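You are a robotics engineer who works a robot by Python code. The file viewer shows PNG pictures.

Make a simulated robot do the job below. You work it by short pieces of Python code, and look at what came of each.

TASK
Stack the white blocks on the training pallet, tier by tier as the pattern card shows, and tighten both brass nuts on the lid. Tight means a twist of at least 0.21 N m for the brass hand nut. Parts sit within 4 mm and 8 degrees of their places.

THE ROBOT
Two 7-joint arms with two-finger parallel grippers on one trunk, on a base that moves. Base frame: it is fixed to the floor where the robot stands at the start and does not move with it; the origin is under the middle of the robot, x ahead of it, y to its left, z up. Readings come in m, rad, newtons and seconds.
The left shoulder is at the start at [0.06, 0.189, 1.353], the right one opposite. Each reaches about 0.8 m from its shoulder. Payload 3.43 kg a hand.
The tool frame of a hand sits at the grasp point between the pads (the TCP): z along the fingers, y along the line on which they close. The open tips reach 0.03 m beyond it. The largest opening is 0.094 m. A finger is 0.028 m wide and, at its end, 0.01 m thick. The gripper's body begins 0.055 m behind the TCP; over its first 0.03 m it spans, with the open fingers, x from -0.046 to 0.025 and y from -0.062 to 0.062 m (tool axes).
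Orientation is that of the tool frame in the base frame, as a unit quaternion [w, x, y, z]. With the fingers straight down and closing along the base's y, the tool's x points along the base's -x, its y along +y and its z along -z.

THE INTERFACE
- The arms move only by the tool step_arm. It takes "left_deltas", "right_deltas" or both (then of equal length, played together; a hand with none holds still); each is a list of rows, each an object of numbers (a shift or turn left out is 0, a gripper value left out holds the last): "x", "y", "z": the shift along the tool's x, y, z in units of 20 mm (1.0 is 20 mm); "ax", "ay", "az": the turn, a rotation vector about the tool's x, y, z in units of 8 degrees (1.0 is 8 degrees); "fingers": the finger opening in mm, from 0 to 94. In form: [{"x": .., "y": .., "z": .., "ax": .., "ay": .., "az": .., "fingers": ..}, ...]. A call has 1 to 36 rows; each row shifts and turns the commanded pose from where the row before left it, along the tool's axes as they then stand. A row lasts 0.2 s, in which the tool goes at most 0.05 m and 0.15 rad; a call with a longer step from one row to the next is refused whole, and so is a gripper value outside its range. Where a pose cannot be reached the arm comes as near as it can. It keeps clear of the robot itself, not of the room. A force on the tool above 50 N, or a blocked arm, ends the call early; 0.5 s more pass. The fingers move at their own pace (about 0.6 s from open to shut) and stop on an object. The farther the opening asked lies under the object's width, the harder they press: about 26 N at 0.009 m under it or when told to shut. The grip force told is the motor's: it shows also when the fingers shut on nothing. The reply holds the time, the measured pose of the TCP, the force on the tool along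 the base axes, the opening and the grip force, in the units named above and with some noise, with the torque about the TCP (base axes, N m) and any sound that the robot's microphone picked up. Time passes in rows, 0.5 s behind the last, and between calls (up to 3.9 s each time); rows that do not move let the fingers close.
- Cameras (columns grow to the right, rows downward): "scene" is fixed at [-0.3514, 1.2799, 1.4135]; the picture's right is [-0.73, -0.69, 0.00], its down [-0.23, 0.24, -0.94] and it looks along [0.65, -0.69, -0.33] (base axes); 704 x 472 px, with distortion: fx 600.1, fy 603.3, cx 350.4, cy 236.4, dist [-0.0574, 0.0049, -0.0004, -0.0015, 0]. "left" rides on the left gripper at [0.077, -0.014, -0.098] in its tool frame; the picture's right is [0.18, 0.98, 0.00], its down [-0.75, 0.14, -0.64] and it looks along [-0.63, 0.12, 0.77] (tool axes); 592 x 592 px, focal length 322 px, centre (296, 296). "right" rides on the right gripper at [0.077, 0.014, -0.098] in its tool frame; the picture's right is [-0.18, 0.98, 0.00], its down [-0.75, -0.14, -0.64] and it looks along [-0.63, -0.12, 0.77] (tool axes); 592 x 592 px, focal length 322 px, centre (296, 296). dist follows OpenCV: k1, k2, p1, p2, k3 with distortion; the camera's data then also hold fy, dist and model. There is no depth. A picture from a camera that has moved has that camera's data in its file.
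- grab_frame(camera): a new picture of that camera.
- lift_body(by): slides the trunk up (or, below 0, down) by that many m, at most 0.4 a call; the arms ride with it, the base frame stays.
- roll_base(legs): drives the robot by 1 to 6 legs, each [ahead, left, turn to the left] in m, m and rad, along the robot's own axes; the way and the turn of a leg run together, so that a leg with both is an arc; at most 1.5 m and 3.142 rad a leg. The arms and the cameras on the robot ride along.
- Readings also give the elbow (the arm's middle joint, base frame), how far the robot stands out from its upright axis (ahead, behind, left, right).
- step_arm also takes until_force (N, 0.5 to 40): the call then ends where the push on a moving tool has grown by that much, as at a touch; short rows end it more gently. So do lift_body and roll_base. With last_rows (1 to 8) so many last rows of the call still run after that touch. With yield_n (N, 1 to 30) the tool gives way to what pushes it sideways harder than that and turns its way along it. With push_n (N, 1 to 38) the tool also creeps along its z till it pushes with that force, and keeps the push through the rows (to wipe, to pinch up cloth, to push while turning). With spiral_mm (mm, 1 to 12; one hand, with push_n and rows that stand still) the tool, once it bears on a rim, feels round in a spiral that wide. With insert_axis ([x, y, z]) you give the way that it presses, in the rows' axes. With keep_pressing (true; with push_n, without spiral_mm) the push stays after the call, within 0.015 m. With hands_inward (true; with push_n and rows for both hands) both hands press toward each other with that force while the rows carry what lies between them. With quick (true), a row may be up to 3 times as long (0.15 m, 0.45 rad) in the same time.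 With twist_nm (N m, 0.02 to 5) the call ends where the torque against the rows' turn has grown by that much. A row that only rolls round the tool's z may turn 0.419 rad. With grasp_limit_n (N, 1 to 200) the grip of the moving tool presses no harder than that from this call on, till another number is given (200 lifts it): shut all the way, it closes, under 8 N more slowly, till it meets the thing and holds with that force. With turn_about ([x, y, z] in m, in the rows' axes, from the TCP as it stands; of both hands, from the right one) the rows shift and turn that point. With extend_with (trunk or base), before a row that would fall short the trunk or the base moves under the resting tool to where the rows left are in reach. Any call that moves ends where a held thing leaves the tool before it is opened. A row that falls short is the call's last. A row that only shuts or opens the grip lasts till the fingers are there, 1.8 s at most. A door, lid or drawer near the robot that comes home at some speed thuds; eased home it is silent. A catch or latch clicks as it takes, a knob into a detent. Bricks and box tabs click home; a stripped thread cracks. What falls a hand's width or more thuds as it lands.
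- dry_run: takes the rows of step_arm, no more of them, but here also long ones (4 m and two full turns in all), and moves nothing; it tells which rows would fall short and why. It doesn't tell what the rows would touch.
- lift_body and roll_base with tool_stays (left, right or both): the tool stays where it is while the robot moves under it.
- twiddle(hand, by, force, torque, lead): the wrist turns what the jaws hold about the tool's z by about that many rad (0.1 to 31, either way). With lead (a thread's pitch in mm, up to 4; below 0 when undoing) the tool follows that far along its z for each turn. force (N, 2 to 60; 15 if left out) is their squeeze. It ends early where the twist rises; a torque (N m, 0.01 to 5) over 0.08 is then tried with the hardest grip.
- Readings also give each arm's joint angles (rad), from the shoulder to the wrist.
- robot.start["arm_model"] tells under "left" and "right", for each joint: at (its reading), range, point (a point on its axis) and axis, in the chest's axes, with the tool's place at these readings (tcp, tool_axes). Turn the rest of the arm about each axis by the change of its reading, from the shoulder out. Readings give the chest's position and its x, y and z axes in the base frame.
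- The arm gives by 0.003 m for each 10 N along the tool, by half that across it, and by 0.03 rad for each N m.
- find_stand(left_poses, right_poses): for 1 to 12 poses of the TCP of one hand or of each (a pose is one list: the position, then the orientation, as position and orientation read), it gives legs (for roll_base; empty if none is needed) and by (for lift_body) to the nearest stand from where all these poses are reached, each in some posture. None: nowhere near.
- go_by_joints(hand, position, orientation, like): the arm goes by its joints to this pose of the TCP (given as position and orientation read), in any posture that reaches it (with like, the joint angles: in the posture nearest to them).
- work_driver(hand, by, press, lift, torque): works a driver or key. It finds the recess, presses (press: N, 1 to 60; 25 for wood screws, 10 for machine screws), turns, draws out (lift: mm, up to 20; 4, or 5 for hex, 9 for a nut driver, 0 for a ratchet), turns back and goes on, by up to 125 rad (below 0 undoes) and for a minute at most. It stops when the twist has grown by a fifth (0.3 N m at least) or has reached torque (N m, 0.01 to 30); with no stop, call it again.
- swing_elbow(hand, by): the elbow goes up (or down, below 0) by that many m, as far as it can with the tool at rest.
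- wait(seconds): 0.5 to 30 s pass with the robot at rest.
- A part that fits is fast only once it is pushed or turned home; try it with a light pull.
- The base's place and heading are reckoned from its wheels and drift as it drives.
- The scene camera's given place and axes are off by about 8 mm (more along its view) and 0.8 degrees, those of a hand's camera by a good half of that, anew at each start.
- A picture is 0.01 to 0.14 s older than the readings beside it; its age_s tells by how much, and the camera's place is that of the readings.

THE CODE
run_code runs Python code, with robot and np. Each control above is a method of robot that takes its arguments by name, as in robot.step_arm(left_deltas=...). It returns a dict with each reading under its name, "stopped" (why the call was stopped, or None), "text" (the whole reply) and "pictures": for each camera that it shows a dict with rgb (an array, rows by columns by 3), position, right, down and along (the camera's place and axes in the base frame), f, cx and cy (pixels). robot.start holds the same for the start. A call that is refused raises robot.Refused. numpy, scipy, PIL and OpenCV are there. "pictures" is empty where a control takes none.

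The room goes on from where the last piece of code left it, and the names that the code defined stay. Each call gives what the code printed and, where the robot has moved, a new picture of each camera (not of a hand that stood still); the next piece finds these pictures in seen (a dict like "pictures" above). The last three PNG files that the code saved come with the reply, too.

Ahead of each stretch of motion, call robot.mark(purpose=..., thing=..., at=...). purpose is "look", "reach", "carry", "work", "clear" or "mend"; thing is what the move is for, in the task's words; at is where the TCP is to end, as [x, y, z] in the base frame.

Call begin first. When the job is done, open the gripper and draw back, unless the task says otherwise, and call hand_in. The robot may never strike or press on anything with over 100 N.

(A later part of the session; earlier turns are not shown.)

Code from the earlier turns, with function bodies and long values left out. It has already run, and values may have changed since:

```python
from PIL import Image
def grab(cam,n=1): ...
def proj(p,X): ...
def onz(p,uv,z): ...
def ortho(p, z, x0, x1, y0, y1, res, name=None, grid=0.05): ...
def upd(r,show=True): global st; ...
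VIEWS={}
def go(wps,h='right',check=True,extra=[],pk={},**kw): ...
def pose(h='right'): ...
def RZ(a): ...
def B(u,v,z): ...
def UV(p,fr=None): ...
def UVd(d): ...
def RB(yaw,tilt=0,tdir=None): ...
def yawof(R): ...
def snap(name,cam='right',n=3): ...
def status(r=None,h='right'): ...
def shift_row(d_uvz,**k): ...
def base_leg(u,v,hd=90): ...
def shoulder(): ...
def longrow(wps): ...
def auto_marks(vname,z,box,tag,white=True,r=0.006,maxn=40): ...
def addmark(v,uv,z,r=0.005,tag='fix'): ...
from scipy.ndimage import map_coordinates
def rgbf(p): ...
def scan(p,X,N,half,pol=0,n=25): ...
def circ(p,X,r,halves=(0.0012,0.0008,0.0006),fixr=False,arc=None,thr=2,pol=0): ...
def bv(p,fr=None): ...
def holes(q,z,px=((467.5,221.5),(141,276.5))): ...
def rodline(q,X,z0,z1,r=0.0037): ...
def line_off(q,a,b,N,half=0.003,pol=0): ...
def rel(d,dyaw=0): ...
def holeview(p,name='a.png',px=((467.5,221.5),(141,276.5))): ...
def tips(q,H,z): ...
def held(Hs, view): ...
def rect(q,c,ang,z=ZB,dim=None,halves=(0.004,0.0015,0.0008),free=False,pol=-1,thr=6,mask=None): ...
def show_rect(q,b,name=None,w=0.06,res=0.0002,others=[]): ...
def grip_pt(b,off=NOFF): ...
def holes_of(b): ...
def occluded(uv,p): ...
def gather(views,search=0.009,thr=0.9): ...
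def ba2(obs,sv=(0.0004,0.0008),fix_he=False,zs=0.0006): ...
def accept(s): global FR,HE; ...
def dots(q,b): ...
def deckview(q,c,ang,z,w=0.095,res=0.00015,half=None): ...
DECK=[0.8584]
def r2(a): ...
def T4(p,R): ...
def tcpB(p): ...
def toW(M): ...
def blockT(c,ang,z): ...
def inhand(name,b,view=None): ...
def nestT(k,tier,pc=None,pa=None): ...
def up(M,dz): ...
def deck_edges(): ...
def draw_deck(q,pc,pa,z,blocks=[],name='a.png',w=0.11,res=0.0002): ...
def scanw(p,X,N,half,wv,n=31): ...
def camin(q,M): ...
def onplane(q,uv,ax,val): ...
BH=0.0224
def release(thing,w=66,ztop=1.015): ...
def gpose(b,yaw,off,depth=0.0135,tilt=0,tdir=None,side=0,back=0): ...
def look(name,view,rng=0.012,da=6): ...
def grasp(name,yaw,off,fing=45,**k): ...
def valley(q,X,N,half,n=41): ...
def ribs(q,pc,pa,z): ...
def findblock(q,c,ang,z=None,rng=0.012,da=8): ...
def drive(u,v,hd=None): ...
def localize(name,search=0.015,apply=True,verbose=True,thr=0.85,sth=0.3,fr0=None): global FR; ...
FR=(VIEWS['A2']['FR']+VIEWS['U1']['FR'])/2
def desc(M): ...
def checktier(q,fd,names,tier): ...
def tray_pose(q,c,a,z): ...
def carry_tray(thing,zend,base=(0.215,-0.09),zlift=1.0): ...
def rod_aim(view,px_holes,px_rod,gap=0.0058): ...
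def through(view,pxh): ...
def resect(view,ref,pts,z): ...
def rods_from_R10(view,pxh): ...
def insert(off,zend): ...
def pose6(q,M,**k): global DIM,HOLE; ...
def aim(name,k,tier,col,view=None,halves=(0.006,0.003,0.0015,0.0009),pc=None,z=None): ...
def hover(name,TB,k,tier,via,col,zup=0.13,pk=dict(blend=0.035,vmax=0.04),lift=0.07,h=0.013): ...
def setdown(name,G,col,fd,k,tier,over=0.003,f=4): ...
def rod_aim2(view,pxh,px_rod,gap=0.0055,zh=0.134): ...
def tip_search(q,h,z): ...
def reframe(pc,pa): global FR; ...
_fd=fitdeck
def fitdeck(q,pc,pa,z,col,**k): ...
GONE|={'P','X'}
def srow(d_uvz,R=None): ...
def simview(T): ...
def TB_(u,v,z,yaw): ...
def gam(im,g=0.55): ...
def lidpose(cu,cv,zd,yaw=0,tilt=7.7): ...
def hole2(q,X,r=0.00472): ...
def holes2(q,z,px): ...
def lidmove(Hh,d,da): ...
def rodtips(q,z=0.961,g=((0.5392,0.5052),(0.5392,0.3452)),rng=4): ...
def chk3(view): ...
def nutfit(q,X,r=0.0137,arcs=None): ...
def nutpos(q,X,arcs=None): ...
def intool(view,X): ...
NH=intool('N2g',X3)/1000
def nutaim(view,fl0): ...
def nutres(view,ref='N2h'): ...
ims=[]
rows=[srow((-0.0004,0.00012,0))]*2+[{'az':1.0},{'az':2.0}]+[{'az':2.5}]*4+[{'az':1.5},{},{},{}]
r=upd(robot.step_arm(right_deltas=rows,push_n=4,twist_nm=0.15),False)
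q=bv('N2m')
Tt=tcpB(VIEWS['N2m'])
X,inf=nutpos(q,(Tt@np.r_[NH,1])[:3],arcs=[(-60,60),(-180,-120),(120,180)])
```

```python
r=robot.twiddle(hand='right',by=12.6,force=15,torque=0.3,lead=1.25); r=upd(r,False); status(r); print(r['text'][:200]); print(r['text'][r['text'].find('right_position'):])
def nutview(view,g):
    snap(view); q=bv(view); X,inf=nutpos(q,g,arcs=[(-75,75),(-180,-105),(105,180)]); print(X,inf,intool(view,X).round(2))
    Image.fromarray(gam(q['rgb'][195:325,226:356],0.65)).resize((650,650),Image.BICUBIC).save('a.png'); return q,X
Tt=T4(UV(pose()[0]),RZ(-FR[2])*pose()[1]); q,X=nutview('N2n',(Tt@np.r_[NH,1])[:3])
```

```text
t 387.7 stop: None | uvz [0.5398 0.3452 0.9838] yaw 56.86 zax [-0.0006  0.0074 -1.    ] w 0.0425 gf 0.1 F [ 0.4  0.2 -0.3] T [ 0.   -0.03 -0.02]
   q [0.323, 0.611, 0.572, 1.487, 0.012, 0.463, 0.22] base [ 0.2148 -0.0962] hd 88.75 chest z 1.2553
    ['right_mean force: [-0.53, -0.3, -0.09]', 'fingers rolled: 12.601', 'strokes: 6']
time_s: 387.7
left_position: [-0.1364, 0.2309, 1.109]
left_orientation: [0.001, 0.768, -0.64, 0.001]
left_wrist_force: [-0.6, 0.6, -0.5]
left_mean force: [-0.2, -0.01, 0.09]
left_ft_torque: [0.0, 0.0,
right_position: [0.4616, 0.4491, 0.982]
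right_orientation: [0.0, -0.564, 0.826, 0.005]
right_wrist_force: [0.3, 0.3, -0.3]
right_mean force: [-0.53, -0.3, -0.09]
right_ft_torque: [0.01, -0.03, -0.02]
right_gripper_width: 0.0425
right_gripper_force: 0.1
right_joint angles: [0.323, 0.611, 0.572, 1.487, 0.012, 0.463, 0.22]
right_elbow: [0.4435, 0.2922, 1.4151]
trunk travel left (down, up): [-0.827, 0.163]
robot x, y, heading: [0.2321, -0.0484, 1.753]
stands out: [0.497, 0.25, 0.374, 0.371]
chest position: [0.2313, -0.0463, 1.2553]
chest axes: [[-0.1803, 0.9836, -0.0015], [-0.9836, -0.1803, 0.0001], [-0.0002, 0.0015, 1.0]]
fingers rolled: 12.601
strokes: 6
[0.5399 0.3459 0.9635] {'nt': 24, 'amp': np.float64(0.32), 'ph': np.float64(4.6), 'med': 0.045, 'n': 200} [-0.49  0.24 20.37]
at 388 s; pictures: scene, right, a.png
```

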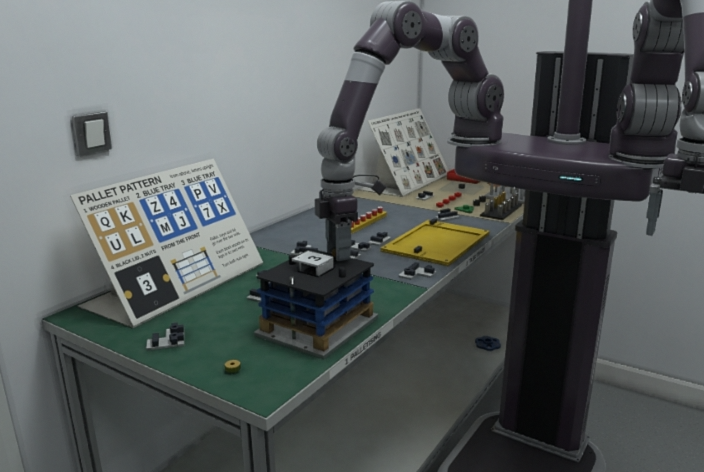

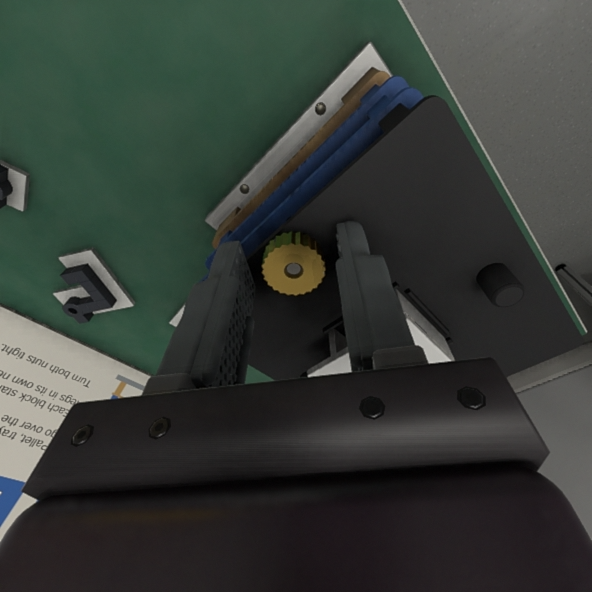

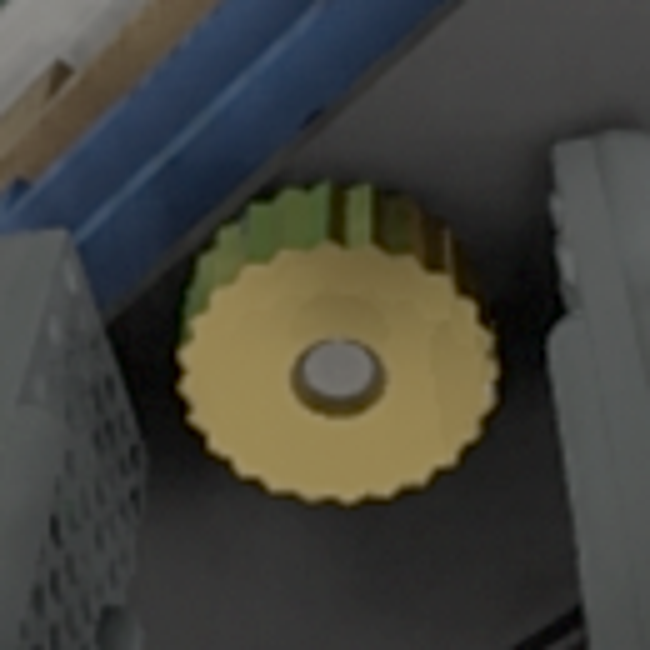

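```python
def tipdepth(view,X,lo=-6,hi=5,arc=(-60,60)):
    q=bv(view); d=X[:2]-q['position'][:2]; a=np.degrees(np.arctan2(d[1],d[0])); tn=np.linalg.norm(d)/(q['position'][2]-X[2]); un=d/np.linalg.norm(d)
    res=[]
    for dz in np.arange(lo,hi,0.05):
        aa=np.radians(np.linspace(a+arc[0],a+arc[1],24)); N=np.c_[np.cos(aa),np.sin(aa),0*aa]; C=X+[0,0,dz/1000]
        I=[np.stack([map_coordinates(c_,proj(q,C+rr*N)[:,::-1].T,order=3,prefilter=False) for c_ in rgbf(q)],-1) for rr in (0.00305-0.0003,0.00305+0.0003)]
        res.append((dz,(I[0]-I[1])[:,2].mean()))
    res=np.array(res); i=res[:,1].argmax(); return round(res[i,0],2),round(res[i,1],1)
for nm in ['N2l','N2m','N2n']:
    qq=bv(nm); Xn,inf=nutpos(qq,(tcpB(VIEWS[nm])@np.r_[NH,1])[:3],arcs=[(-60,60),(-180,-120),(120,180)])
    fl_=_fd(qq,np.array([0.5393,0.4248]),0.0,DECK[3],'black')
    print(nm,Xn,intool(nm,Xn).round(2),'tip rel. nut top',tipdepth(nm,Xn),inf['ph'],'deck',fl_)
qr=resect('N2n','N2m',[(323,109),(245,186),(374,47),(207,217),(497,292),(430,103),(68,297),(128,298),(57,249),(20,160),(75,345),(30,420)],[0.83,0.83,0.829,0.829,0.9635,0.9465,0.836,0.823,0.823,0.823,0.86,0.9])
Xm,_=nutpos(bv('N2m'),(tcpB(VIEWS['N2m'])@np.r_[NH,1])[:3],arcs=[(-60,60),(-180,-120),(120,180)])
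Xn,_=nutpos(qr,Xm-[0,0,0.002],arcs=[(-60,60),(-180,-120),(120,180)]); print((Xn-Xm)*1000)
```

```text
N2l [0.5374 0.3459 0.9636] [-0.16 -0.49 21.41] tip rel. nut top (np.float64(-6.0), np.float64(4.4)) 2.4 deck (array([0.5388, 0.4244]), np.float64(-0.24340496598655142), np.float64(0.9466751348881939), {'back': 23, 'front': 9, 'left': 17, 'right': 10})
N2m [0.5409 0.3464 0.9634] [-0.56 -0.42 21.12] tip rel. nut top (np.float64(-4.35), np.float64(7.6)) -6.4 deck (array([0.5377, 0.4233]), np.float64(0.12800747775659596), np.float64(0.9486719408348878), {'back': 4, 'front': 41, 'left': 0, 'right': 8})
N2n [0.5399 0.346  0.9634] [-0.52  0.24 20.41] tip rel. nut top (np.float64(-1.7), np.float64(27.8)) 4.6 deck (array([0.5398, 0.4255]), np.float64(2.8539019383571658), np.float64(0.9467701103339792), {'back': 4, 'front': 8, 'left': 0, 'right': 5})
resect n 12 med px 0.10 dpos [ 1.4  0.3 -1.9] drot [-0.04  0.19  0.13] sd [0.12 0.2  0.11]
[-0.0168 -0.0009 -2.2614]
at 388 s; pictures: none, as the robot has not moved
```

```python
r=upd(robot.step_arm(right_deltas=[{'x':-0.02,'y':0.025,'z':-0.1}],grasp_limit_n=200),False)
r=robot.twiddle(hand='right',by=31,force=15,torque=0.3,lead=1.2); r=upd(r,False); status(r); print(r['text'][r['text'].find('right_position'):])
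Tt=T4(UV(pose()[0]),RZ(-FR[2])*pose()[1]); q,X=nutview('N2o',(Tt@np.r_[NH,1])[:3]); print(tipdepth('N2o',X,-2,7))
```

```text
t 442.5 stop: the twist at the wrist rose to the torque asked for | uvz [0.5409 0.3437 0.9824] yaw 89.69 zax [-0.0064  0.007  -1.    ] w 0.0401 gf 0.0 F [0.8 0.  0.9] T [0.01 0.01 0.03]
   q [0.326, 0.599, 0.592, 1.473, 0.026, 0.471, -0.367] base [ 0.2148 -0.0962] hd 88.75 chest z 1.2553
    ['right_mean force: [-0.18, 0.0, 0.08]', 'fingers rolled: 13.038', 'strokes: 7']
right_position: [0.4615, 0.4481, 0.9828]
right_orientation: [0.001, 0.774, -0.633, -0.006]
right_wrist_force: [0.8, 0.2, 0.9]
right_mean force: [-0.18, 0.0, 0.08]
right_ft_torque: [0.01, 0.01, 0.03]
right_gripper_width: 0.0401
right_gripper_force: 0.0
right_joint angles: [0.326, 0.599, 0.592, 1.473, 0.026, 0.471, -0.367]
right_elbow: [0.4426, 0.2919, 1.4134]
trunk travel left (down, up): [-0.827, 0.163]
robot x, y, heading: [0.2321, -0.0484, 1.753]
stands out: [0.497, 0.25, 0.374, 0.366]
chest position: [0.2313, -0.0463, 1.2553]
chest axes: [[-0.1803, 0.9836, -0.0015], [-0.9836, -0.1803, 0.0001], [-0.0002, 0.0015, 1.0]]
fingers rolled: 13.038
strokes: 7
stopped: the twist at the wrist rose to the torque asked for
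[0.5405 0.3458 0.959 ] {'nt': 24, 'amp': np.float64(0.31), 'ph': np.float64(-2.9), 'med': 0.054, 'n': 193} [-1.93  0.22 23.37]
(np.float64(0.45), np.float64(20.3))
at 443 s; pictures: scene, right, a.png
```

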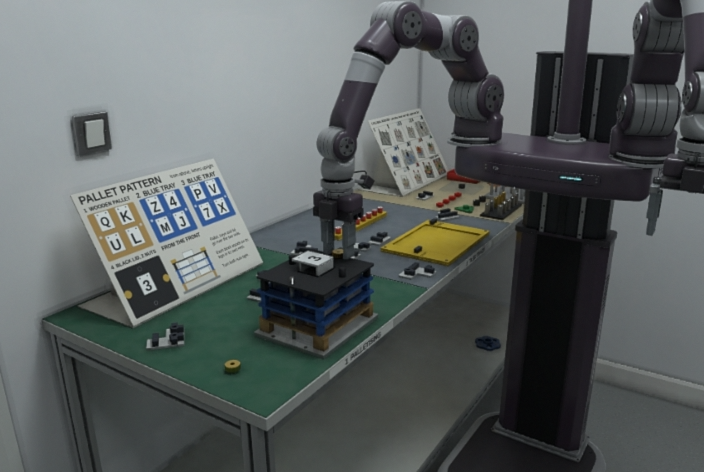

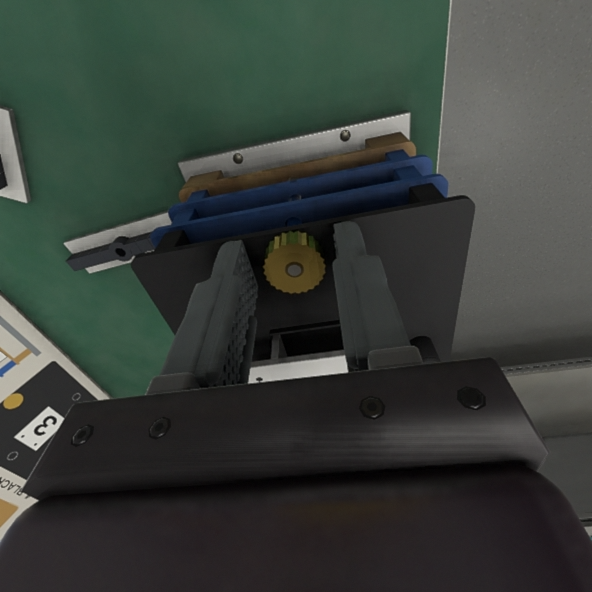

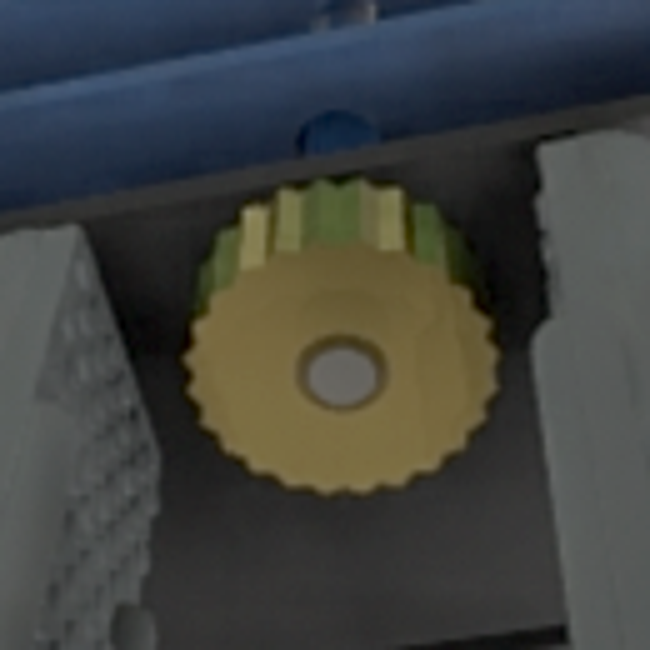

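```python
snap('N2p',n=8); q=bv('N2p')
fl_=_fd(q,np.array([0.5395,0.4255]),0.0,DECK[3],'black'); print(fl_, q['position'])
zd=fl_[2]
im=gam(ortho(q,zd,0.445,0.635,0.31,0.40,0.00016,None,0.01),0.6); Image.fromarray(np.rot90(im).copy()).save('a.png')
im=gam(ortho(q,zd,0.515,0.565,0.322,0.375,0.00006,None,0.005),0.6); Image.fromarray(im).save('b.png')
s=grab('scene',10); Image.fromarray(gam(s['rgb'][225:345,245:395],0.7)).resize((1200,960),Image.BICUBIC).save('c.png')
```

```text
(array([0.5402, 0.4262]), np.float64(-0.011644182488250485), np.float64(0.9470476407208839), {'back': 11, 'front': 23, 'left': 0, 'right': 11}) [0.5229 0.2625 1.0789]
at 443 s; pictures: a.png, b.png, c.png
```

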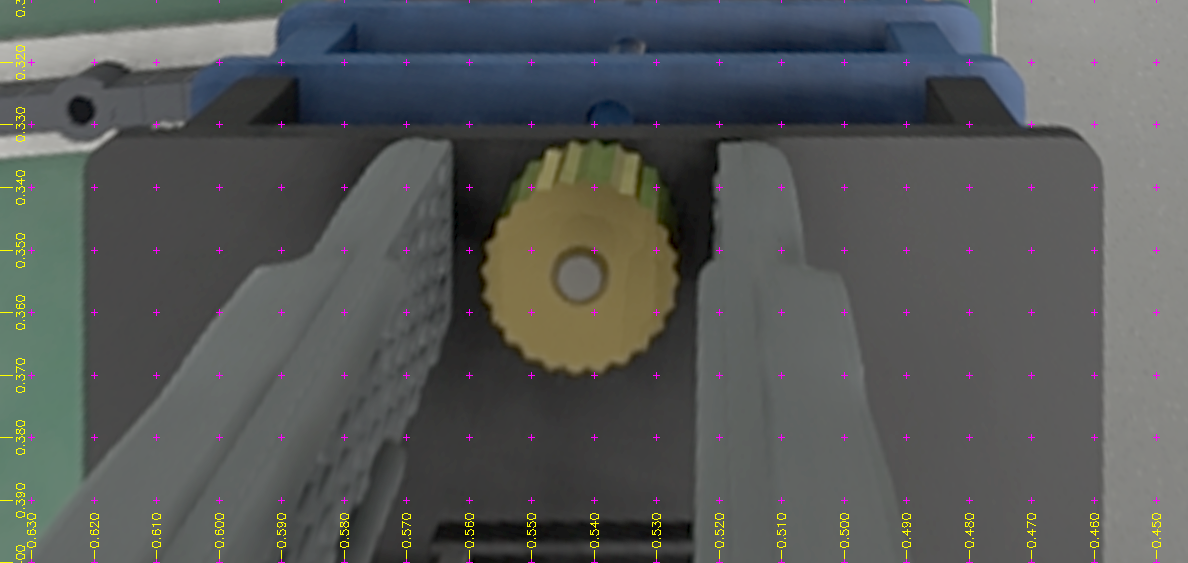

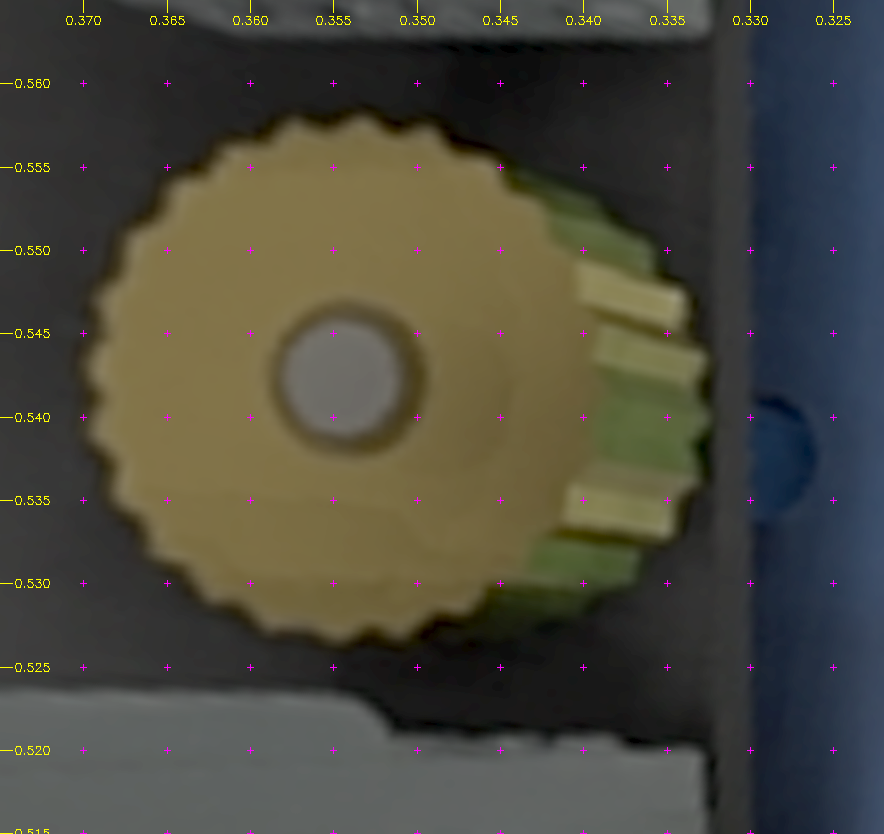

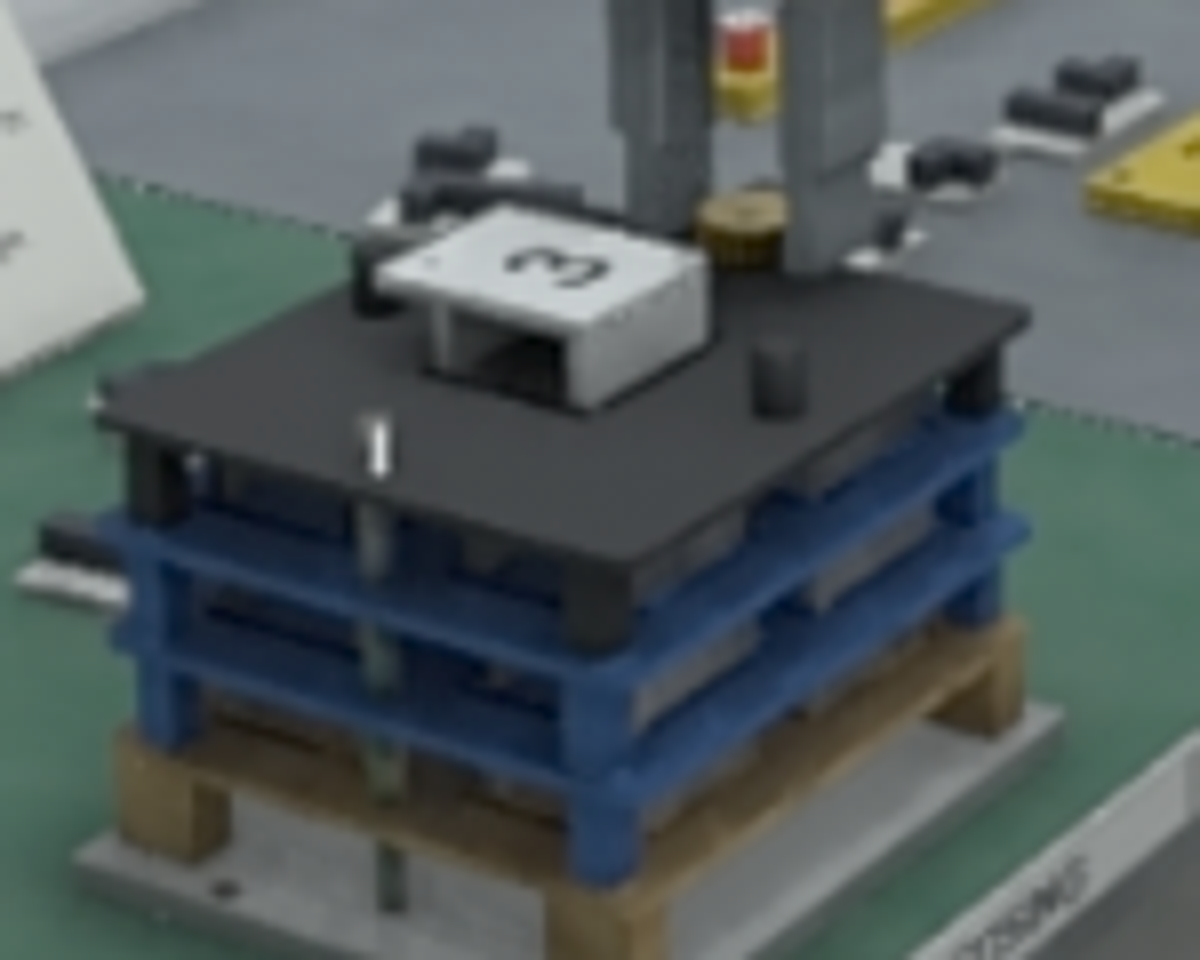

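```python
RN=0.01366
X,inf0=nutpos(q,[0.5402,0.3447,0.9608],arcs=[(-75,75),(-180,-105),(105,180)]); e=intool('N2p',X); print(X,inf0,e)
robot.mark(purpose='work',thing='brass nut',at=list(pose()[0]))
r=upd(robot.step_arm(right_deltas=[{'x':float(e[0]/20),'y':float((e[1]+0.4)/20),'fingers':33},{'fingers':0},{}],grasp_limit_n=200),False); status(r); t0=np.array(r['right_ft_torque']); j0=r['right_joint angles'][6]
r=upd(robot.step_arm(right_deltas=[{'az':0.05}]*20,twist_nm=0.25),False); status(r); print('turned deg',np.degrees(r['right_joint angles'][6]-j0),t0,r['right_ft_torque'])
print(r['text'][r['text'].find('right_position'):])
snap('N2q'); q2=bv('N2q'); X2,inf=nutpos(q2,X,arcs=[(-60,60),(-180,-120),(120,180)]); print(X2,inf)
```

```text
[0.5403 0.3447 0.9606] {'nt': 24, 'amp': np.float64(0.3), 'ph': np.float64(-2.9), 'med': 0.054, 'n': 191} [-0.8537  0.4511 21.8062]
t 443.4 stop: None | uvz [0.5387 0.3441 0.9835] yaw 89.84 zax [-0.008   0.0057 -1.    ] w 0.0255 gf 25.8 F [ 2.4 -2.   0.7] T [-0.01 -0.06  0.1 ]
   q [0.323, 0.602, 0.59, 1.47, 0.021, 0.476, -0.363] base [ 0.2148 -0.0962] hd 88.75 chest z 1.2553
    ['right_mean force: [2.46, -2.02, 0.78]']
t 444.6 stop: stopped in row 4 (right hand): the torque grew by the amount asked; the commanded pose is now the measured one | uvz [0.5385 0.3446 0.9824] yaw 89.71 zax [-0.0075  0.0016 -1.    ] w 0.0255 gf 25.4 F [ 1.7 -1.6 -0.7] T [-0.03 -0.01  0.11]
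   q [0.321, 0.604, 0.588, 1.47, 0.016, 0.48, -0.354] base [ 0.2148 -0.0961] hd 88.75 chest z 1.2553
    ['stopped in row 4 (right hand): the torque grew by the amount asked; the commanded pose is now the measured one']
turned deg 0.5156620156177414 [ 0.   -0.06  0.1 ] [-0.03, -0.02, 0.11]
right_position: [0.4612, 0.4485, 0.9813]
right_orientation: [0.002, 0.775, -0.632, -0.003]
right_wrist_force: [2.0, -1.2, -0.7]
right_ft_torque: [-0.03, -0.02, 0.11]
right_gripper_width: 0.0255
right_gripper_force: 25.4
right_joint angles: [0.321, 0.604, 0.588, 1.47, 0.016, 0.48, -0.354]
right_elbow: [0.441, 0.2928, 1.4139]
right joints allow a turn about the tool's z of: [3.316, -2.618]
trunk travel left (down, up): [-0.827, 0.163]
robot x, y, heading: [0.2321, -0.0483, 1.753]
stands out: [0.498, 0.25, 0.373, 0.365]
chest position: [0.2317, -0.0464, 1.2553]
chest axes: [[-0.1803, 0.9836, -0.0013], [-0.9836, -0.1803, 0.0004], [0.0002, 0.0014, 1.0]]
stopped in row 4 (right hand): the torque grew by the amount asked; the commanded pose is now the measured one
[0.5386 0.3454 0.96  ] {'nt': 24, 'amp': np.float64(0.31), 'ph': np.float64(-3.5), 'med': 0.076, 'n': 144}
at 445 s; pictures: scene, right
```

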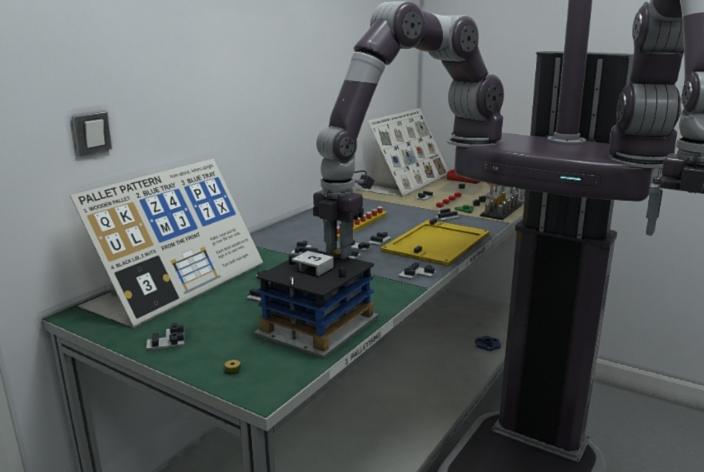

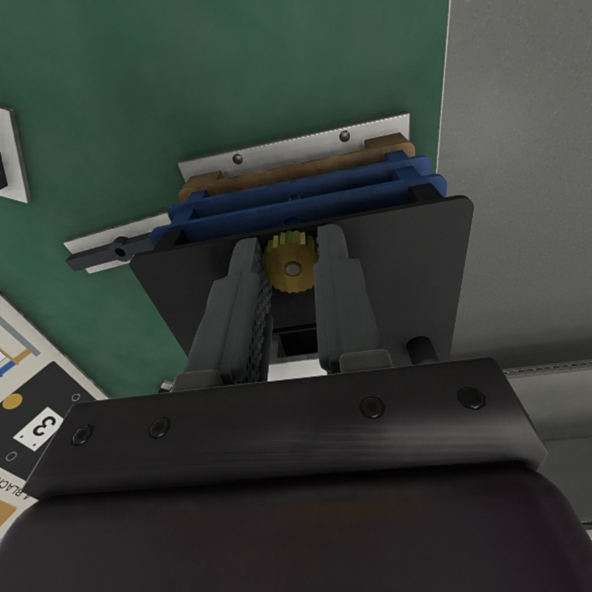

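```python
c=release('brass nut',w=44); R=pose()[1]
r=go([(B(c[0],c[1],c[2]+0.028),R),(B(0.56,0.40,1.035),RB(115))],pk=dict(vmax=0.035,blend=0.015))
N1=np.array([0.5707,0.6462,0.833])
robot.mark(purpose='reach',thing='second brass nut',at=list(B(N1[0],N1[1],0.853)))
r=drive(0.2135,0.080,88.5)
snap('B9'); localize('B9')
q=bv('B9'); print(proj(q,N1))
```

```text
t 446.7 stop: None | uvz [0.5613 0.3983 1.0363] yaw 114.84 zax [-0.0022 -0.0017 -1.    ] w 0.0434 gf 0.0 F [-0.2  0.5  0.1] T [ 0.02 -0.   -0.03]
   q [0.326, 0.668, 0.438, 1.297, 0.003, 0.738, -0.787] base [ 0.2148 -0.0962] hd 88.75 chest z 1.2541
   rows 6 miss mm [ 1.3 -1.7  1.3] deg 0.22
t 448.7 stop: None | uvz [0.5619 0.5719 1.0359] yaw 114.59 zax [-0.0015 -0.0013 -1.    ] w 0.0434 gf 0.0 F [-0.4 -0.3  0.8] T [-0.01  0.01  0.02]
   q [0.326, 0.668, 0.438, 1.297, 0.002, 0.737, -0.784] base [0.2137 0.079 ] hd 88.64 chest z 1.2553
loc B9 n 3 / 4 rms mm 1.07 dth 0.02 shift mm [-2.   4.2] span [0.2  0.05]
[[271.0844 227.0057]]
at 449 s; pictures: scene, right, left
```

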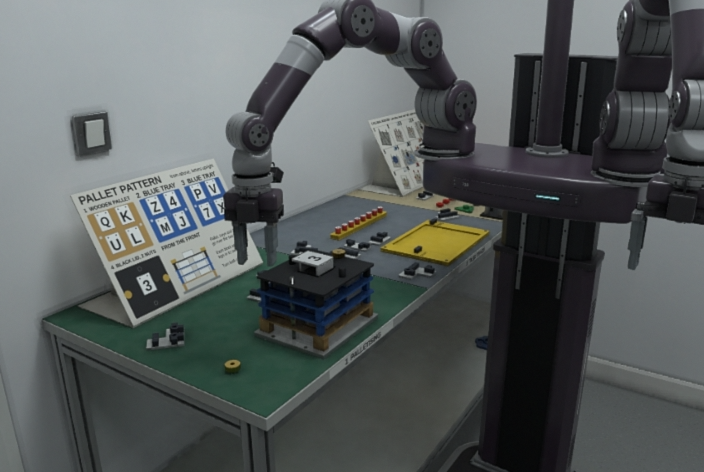

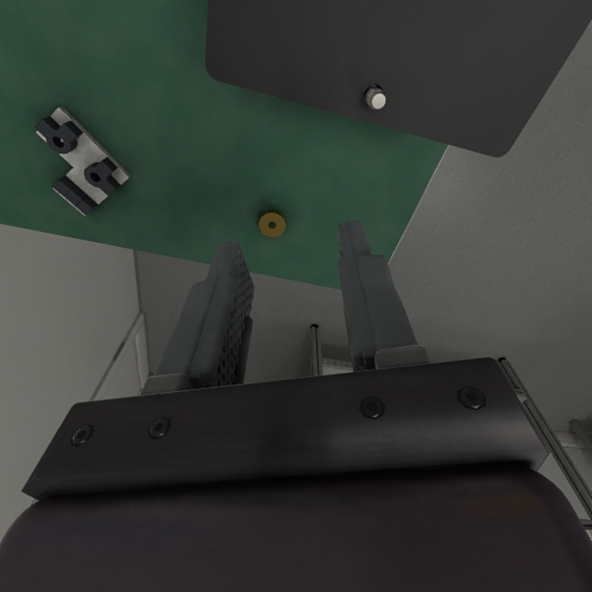

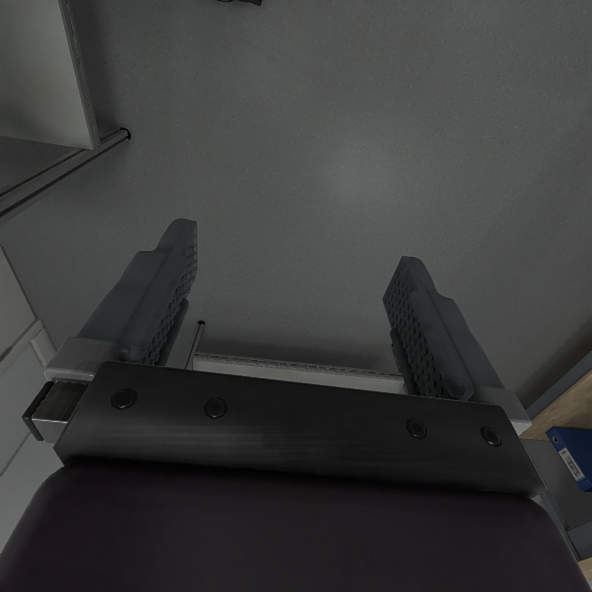

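```python
X,rr,inf=nutfit(q,onz(q,(272,225),0.8335),RN); print(X,rr,inf)
print('rod',circ(q,onz(q,(378.5,101),0.9612),0.00305,halves=(0.001,0.0006,0.0005),fixr=True))
r=go([(B(X[0]-0.002,X[1]-0.008,0.95),RB(145),46),(B(X[0],X[1],0.882),RB(150),46)],pk=dict(vmax=0.035,blend=0.03),extra=[{}])
snap('N1a'); q=bv('N1a'); X,inf=nutpos(q,X); print(X,inf,intool('N1a',X))
Image.fromarray(gam(ortho(q,X[2],X[0]-0.03,X[0]+0.03,X[1]-0.03,X[1]+0.03,0.00008,None,0.005),0.7)).save('a.png')
```

```text
[0.5705 0.6433 0.8335] 0.013616096979501509 {'nt': 24, 'amp': np.float64(0.1), 'ph': np.float64(3.1), 'med': 0.08, 'n': 240}
rod (array([0.5391, 0.5033, 0.9612]), 0.00305, 0.033879255628535304, 60)
t 450.9 stop: None | uvz [0.5701 0.6413 0.8835] yaw 149.87 zax [ 0.0037 -0.0003 -1.    ] w 0.0458 gf 0.1 F [ 0.1  0.3 -0.4] T [ 0.04 -0.01  0.  ]
   q [0.288, 1.375, 0.229, 0.707, -0.003, 0.829, -1.358] base [0.2154 0.0747] hd 88.62 chest z 1.2547
   rows 9 miss mm [-0.4 -2.   1.5] deg 0.25
[0.5697 0.6433 0.8331] {'nt': 24, 'amp': np.float64(0.27), 'ph': np.float64(2.8), 'med': 0.042, 'n': 240} [-1.5322 -1.4371 50.4349]
at 451 s; pictures: scene, right, a.png
```

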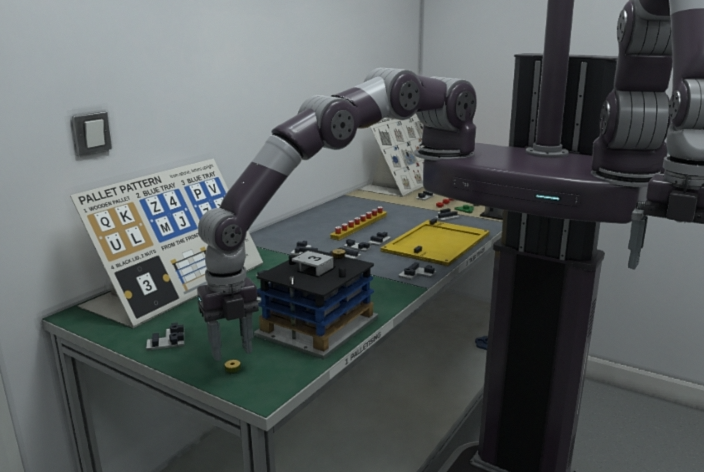

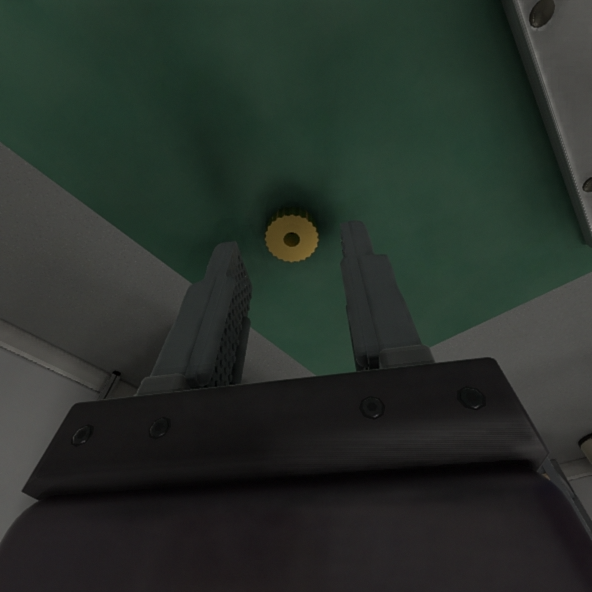

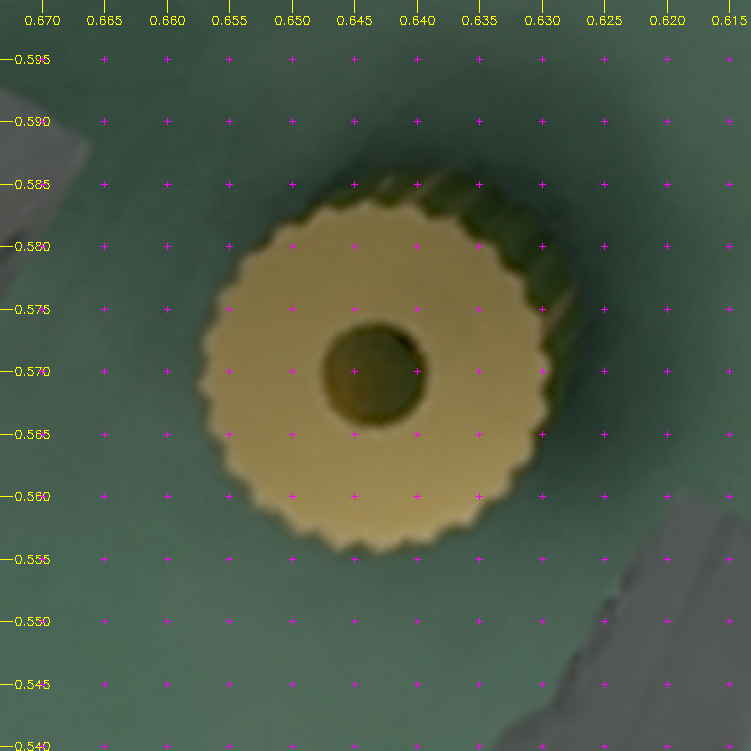

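```python
r=go([(B(X[0],X[1],X[2]+0.032),RB(150)),(B(X[0],X[1],X[2]+0.0208),RB(150),40)],pk=dict(vmax=0.012,blend=0.005,acc=0.5),extra=[{},{}])
snap('N1b'); q=bv('N1b'); X2,inf=nutpos(q,X,arcs=[(-75,75),(-180,-105),(105,180)]); e=intool('N1b',X2); print(X2,inf,e)
assert abs(e[0])<3.5 and abs(e[1])<3.5 and abs(e[2]-20.5)<3
r=upd(robot.step_arm(right_deltas=[{'x':float(e[0]/20),'y':float((e[1]+0.3)/20),'z':float((e[2]-20.5)/20),'fingers':35},{},{'fingers':16},{}],grasp_limit_n=15),False); status(r)
snap('N1g'); q=bv('N1g'); X3,inf=nutpos(q,X2,arcs=[(-60,60),(-180,-120),(120,180)]); print(X3,inf,intool('N1g',X3))
```

```text
t 452.2 stop: None | uvz [0.5697 0.6444 0.8539] yaw 149.85 zax [-0.0022  0.0034 -1.    ] w 0.0396 gf 0.0 F [-0.1 -0.7 -0.6] T [0.01 0.03 0.02]
   q [0.288, 1.508, 0.178, 0.609, 0.005, 0.846, -1.363] base [0.2154 0.0747] hd 88.62 chest z 1.2547
    ['right_mean force: [0.43, 0.33, 0.2]']
   rows 6 miss mm [0.  1.1 0.1] deg 0.28
[0.5704 0.6438 0.8331] {'nt': 24, 'amp': np.float64(0.3), 'ph': np.float64(3.0), 'med': 0.041, 'n': 200} [ 0.9758  0.2487 20.8438]
t 453.7 stop: None | uvz [0.5711 0.6432 0.8537] yaw 149.77 zax [-0.0041 -0.0015 -1.    ] w 0.0255 gf 15.1 F [-0.5  0.5 -1.1] T [ 0.04 -0.01  0.01]
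   q [0.29, 1.515, 0.171, 0.602, 0.003, 0.855, -1.365] base [0.2154 0.0747] hd 88.62 chest z 1.2547
    ['right_mean force: [-0.21, -0.02, 0.0]']
[0.5717 0.643  0.8333] {'nt': 24, 'amp': np.float64(0.3), 'ph': np.float64(7.3), 'med': 0.049, 'n': 154} [ 0.6737 -0.1614 20.3633]
at 454 s; pictures: scene, right
```

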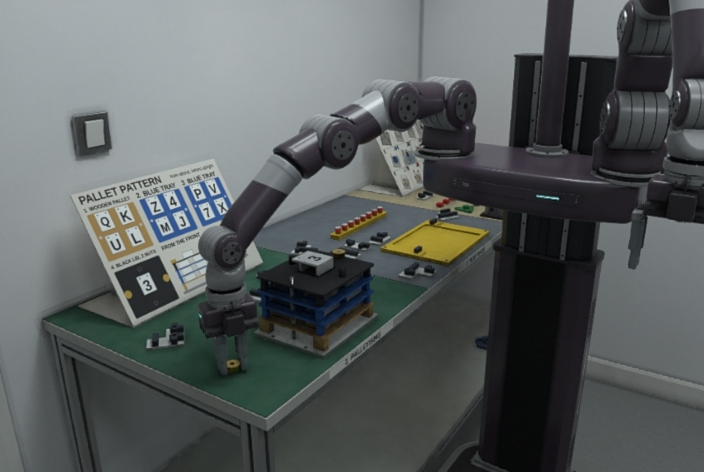

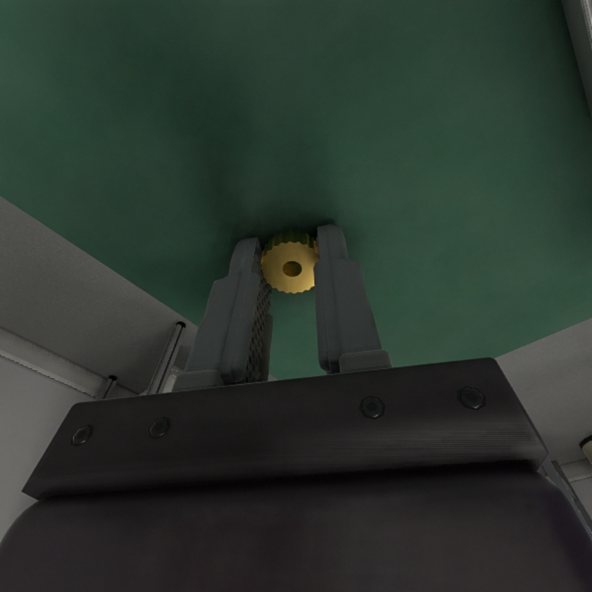

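```python
GONE.add('nut1'); NH=intool('N1g',X3)/1000
p,R=pose(); c=UV(p); T=np.array([0.5391,0.5035,0.9612])
robot.mark(purpose='carry',thing='second brass nut',at=list(B(T[0],T[1],T[2]+0.024)))
r=go([(B(c[0]-0.001,c[1]-0.004,c[2]+0.05),R),(B(0.558,0.60,1.028),RB(160)),(B(T[0],T[1],1.022),RB(170))],pk=dict(vmax=0.035,blend=0.045),extra=[{},{}])
snap('N1h',n=5); q=bv('N1h'); Tt=tcpB(VIEWS['N1h'])
X4,inf=nutpos(q,(Tt@np.r_[NH,1])[:3],arcs=[(-60,60),(-180,-120),(120,180)]); print(X4,inf,intool('N1h',X4))
fl=_fd(q,np.array([0.5393,0.4238]),0.0,DECK[3],'black'); print(fl)
N3=nestT('C',3,fl[0],fl[1]); N3[2,3]=fl[2]+BH
M3,nd,n=pose6(q,N3,halves=(0.003,0.0015,0.0008)); print('block 3 off',desc(np.linalg.inv(N3)@M3),nd,n)
Image.fromarray(gam(ortho(q,fl[2]+0.0146,T[0]-0.02,T[0]+0.02,T[1]-0.025,T[1]+0.025,0.00006,None,0.005),0.7)).save('a.png')
```

```text
t 456.2 stop: None | uvz [0.5371 0.5025 1.0218] yaw 170.15 zax [-0.0002 -0.0007 -1.    ] w 0.0255 gf 14.9 F [ 0.6  0.5 -0.7] T [-0.01  0.02  0.01]
   q [0.319, 0.475, 0.592, 1.545, -0.002, 0.532, -1.745] base [0.2154 0.0747] hd 88.62 chest z 1.2547
    ['right_mean force: [0.09, -0.53, -0.08]']
   rows 12 miss mm [-2.  -1.  -0.2] deg 0.15
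[0.5378 0.5026 1.0015] {'nt': 24, 'amp': np.float64(0.28), 'ph': np.float64(-2.4), 'med': 0.06, 'n': 149} [ 0.7588 -0.2206 20.3183]
(array([0.5384, 0.4218]), np.float64(0.04390186081745061), np.float64(0.9478557360377889), {'back': 4, 'front': 31, 'left': 29, 'right': 0})
block 3 off (array([-0.1, -0.6, -0.3]), array([-0.  , -0.24,  0.06])) 2 120
at 456 s; pictures: scene, right, a.png
```

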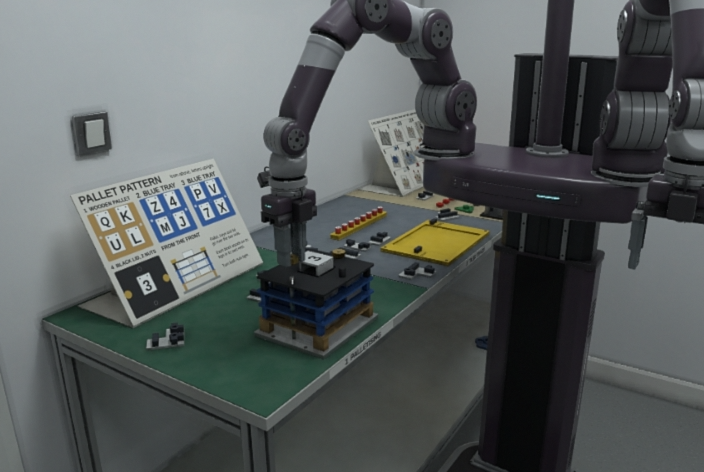

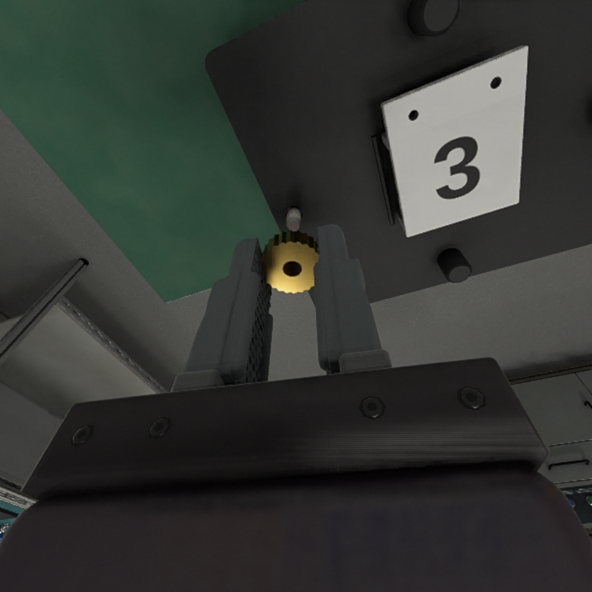

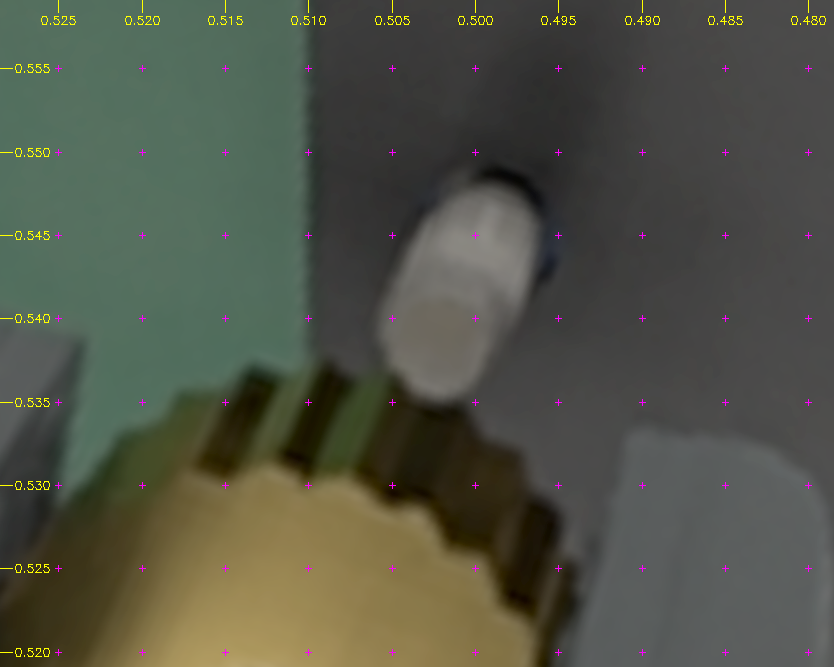

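```python
s=grab('scene',10); Image.fromarray(gam(s['rgb'][240:300,270:350],0.7)).resize((1120,840),Image.BICUBIC).save('c.png')
t=circ(q,[0.5381,0.5021,fl[2]+0.0146],0.00305,halves=(0.0006,0.0005),fixr=True,arc=(110,215),pol=-1); print(t)
rod=np.array([t[0][0],t[0][1],fl[2]+0.0146]); assert np.linalg.norm(rod[:2]-[0.5381,0.5021])<0.0006
pts=[(413,115),(495,82),(458,168),(383,104),(527,47),(408,236),(519,203),(459,272),(212,56),(438,16),(292,212),(166,301)]
zs=[0.970]*7+[0.965,0.9478,0.965,0.9478,0.821]
pts=pts[:10]+pts[11:]; zs=zs[:10]+zs[11:]
d=rod-(X4-[0,0,0.014])+[0,0,0.002]; print(d)
p,R=pose()
r=go([(rel(d*[1,1,0.5])[0],R),(rel(d)[0],R)],pk=dict(vmax=0.009,blend=0.004,acc=0.5),extra=[{},{}])
def nutres(view,ref='N1h'):
    snap(view); qr=resect(view,ref,pts,zs); Tt=tcpB(VIEWS[view])
    X,inf=nutpos(bv(view),(Tt@np.r_[NH,1])[:3],arcs=[(-60,60),(-180,-120),(120,180)]); it=intool(view,X)
    X,inf=nutpos(qr,X,arcs=[(-60,60),(-180,-120),(120,180)]); e=rod-(X-[0,0,0.014]); print('nut in tool',it.round(2),'rod - nut bottom mm',(e*1000).round(2),inf); return e
e=nutres('N1i')
```

```text
(array([0.5382, 0.502 , 0.9625]), 0.00305, 0.04744567019400574, 40)
[ 0.0004 -0.0006 -0.0231]
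t 457.5 stop: None | uvz [0.5395 0.5027 0.9989] yaw 170.21 zax [-0.0001 -0.     -1.    ] w 0.0255 gf 15.0 F [ 0.   0.  -0.7] T [ 0.02 -0.04  0.01]
   q [0.323, 0.529, 0.611, 1.518, -0.002, 0.483, -1.749] base [0.2154 0.0747] hd 88.62 chest z 1.2547
    ['right_mean force: [-0.37, 0.47, -0.77]']
   rows 6 miss mm [2.1 0.8 0.2] deg 0.08
resect n 11 med px 0.12 dpos [-1.4 -0.3 -0.6] drot [-0.06 -0.05 -0.05] sd [0.15 0.12 0.09]
nut in tool [ 0.86 -0.16 20.13] rod - nut bottom mm [-0.85 -0.4  -1.56] {'nt': 24, 'amp': np.float64(0.29), 'ph': np.float64(-2.3), 'med': 0.058, 'n': 151}
at 458 s; pictures: scene, right, c.png
```

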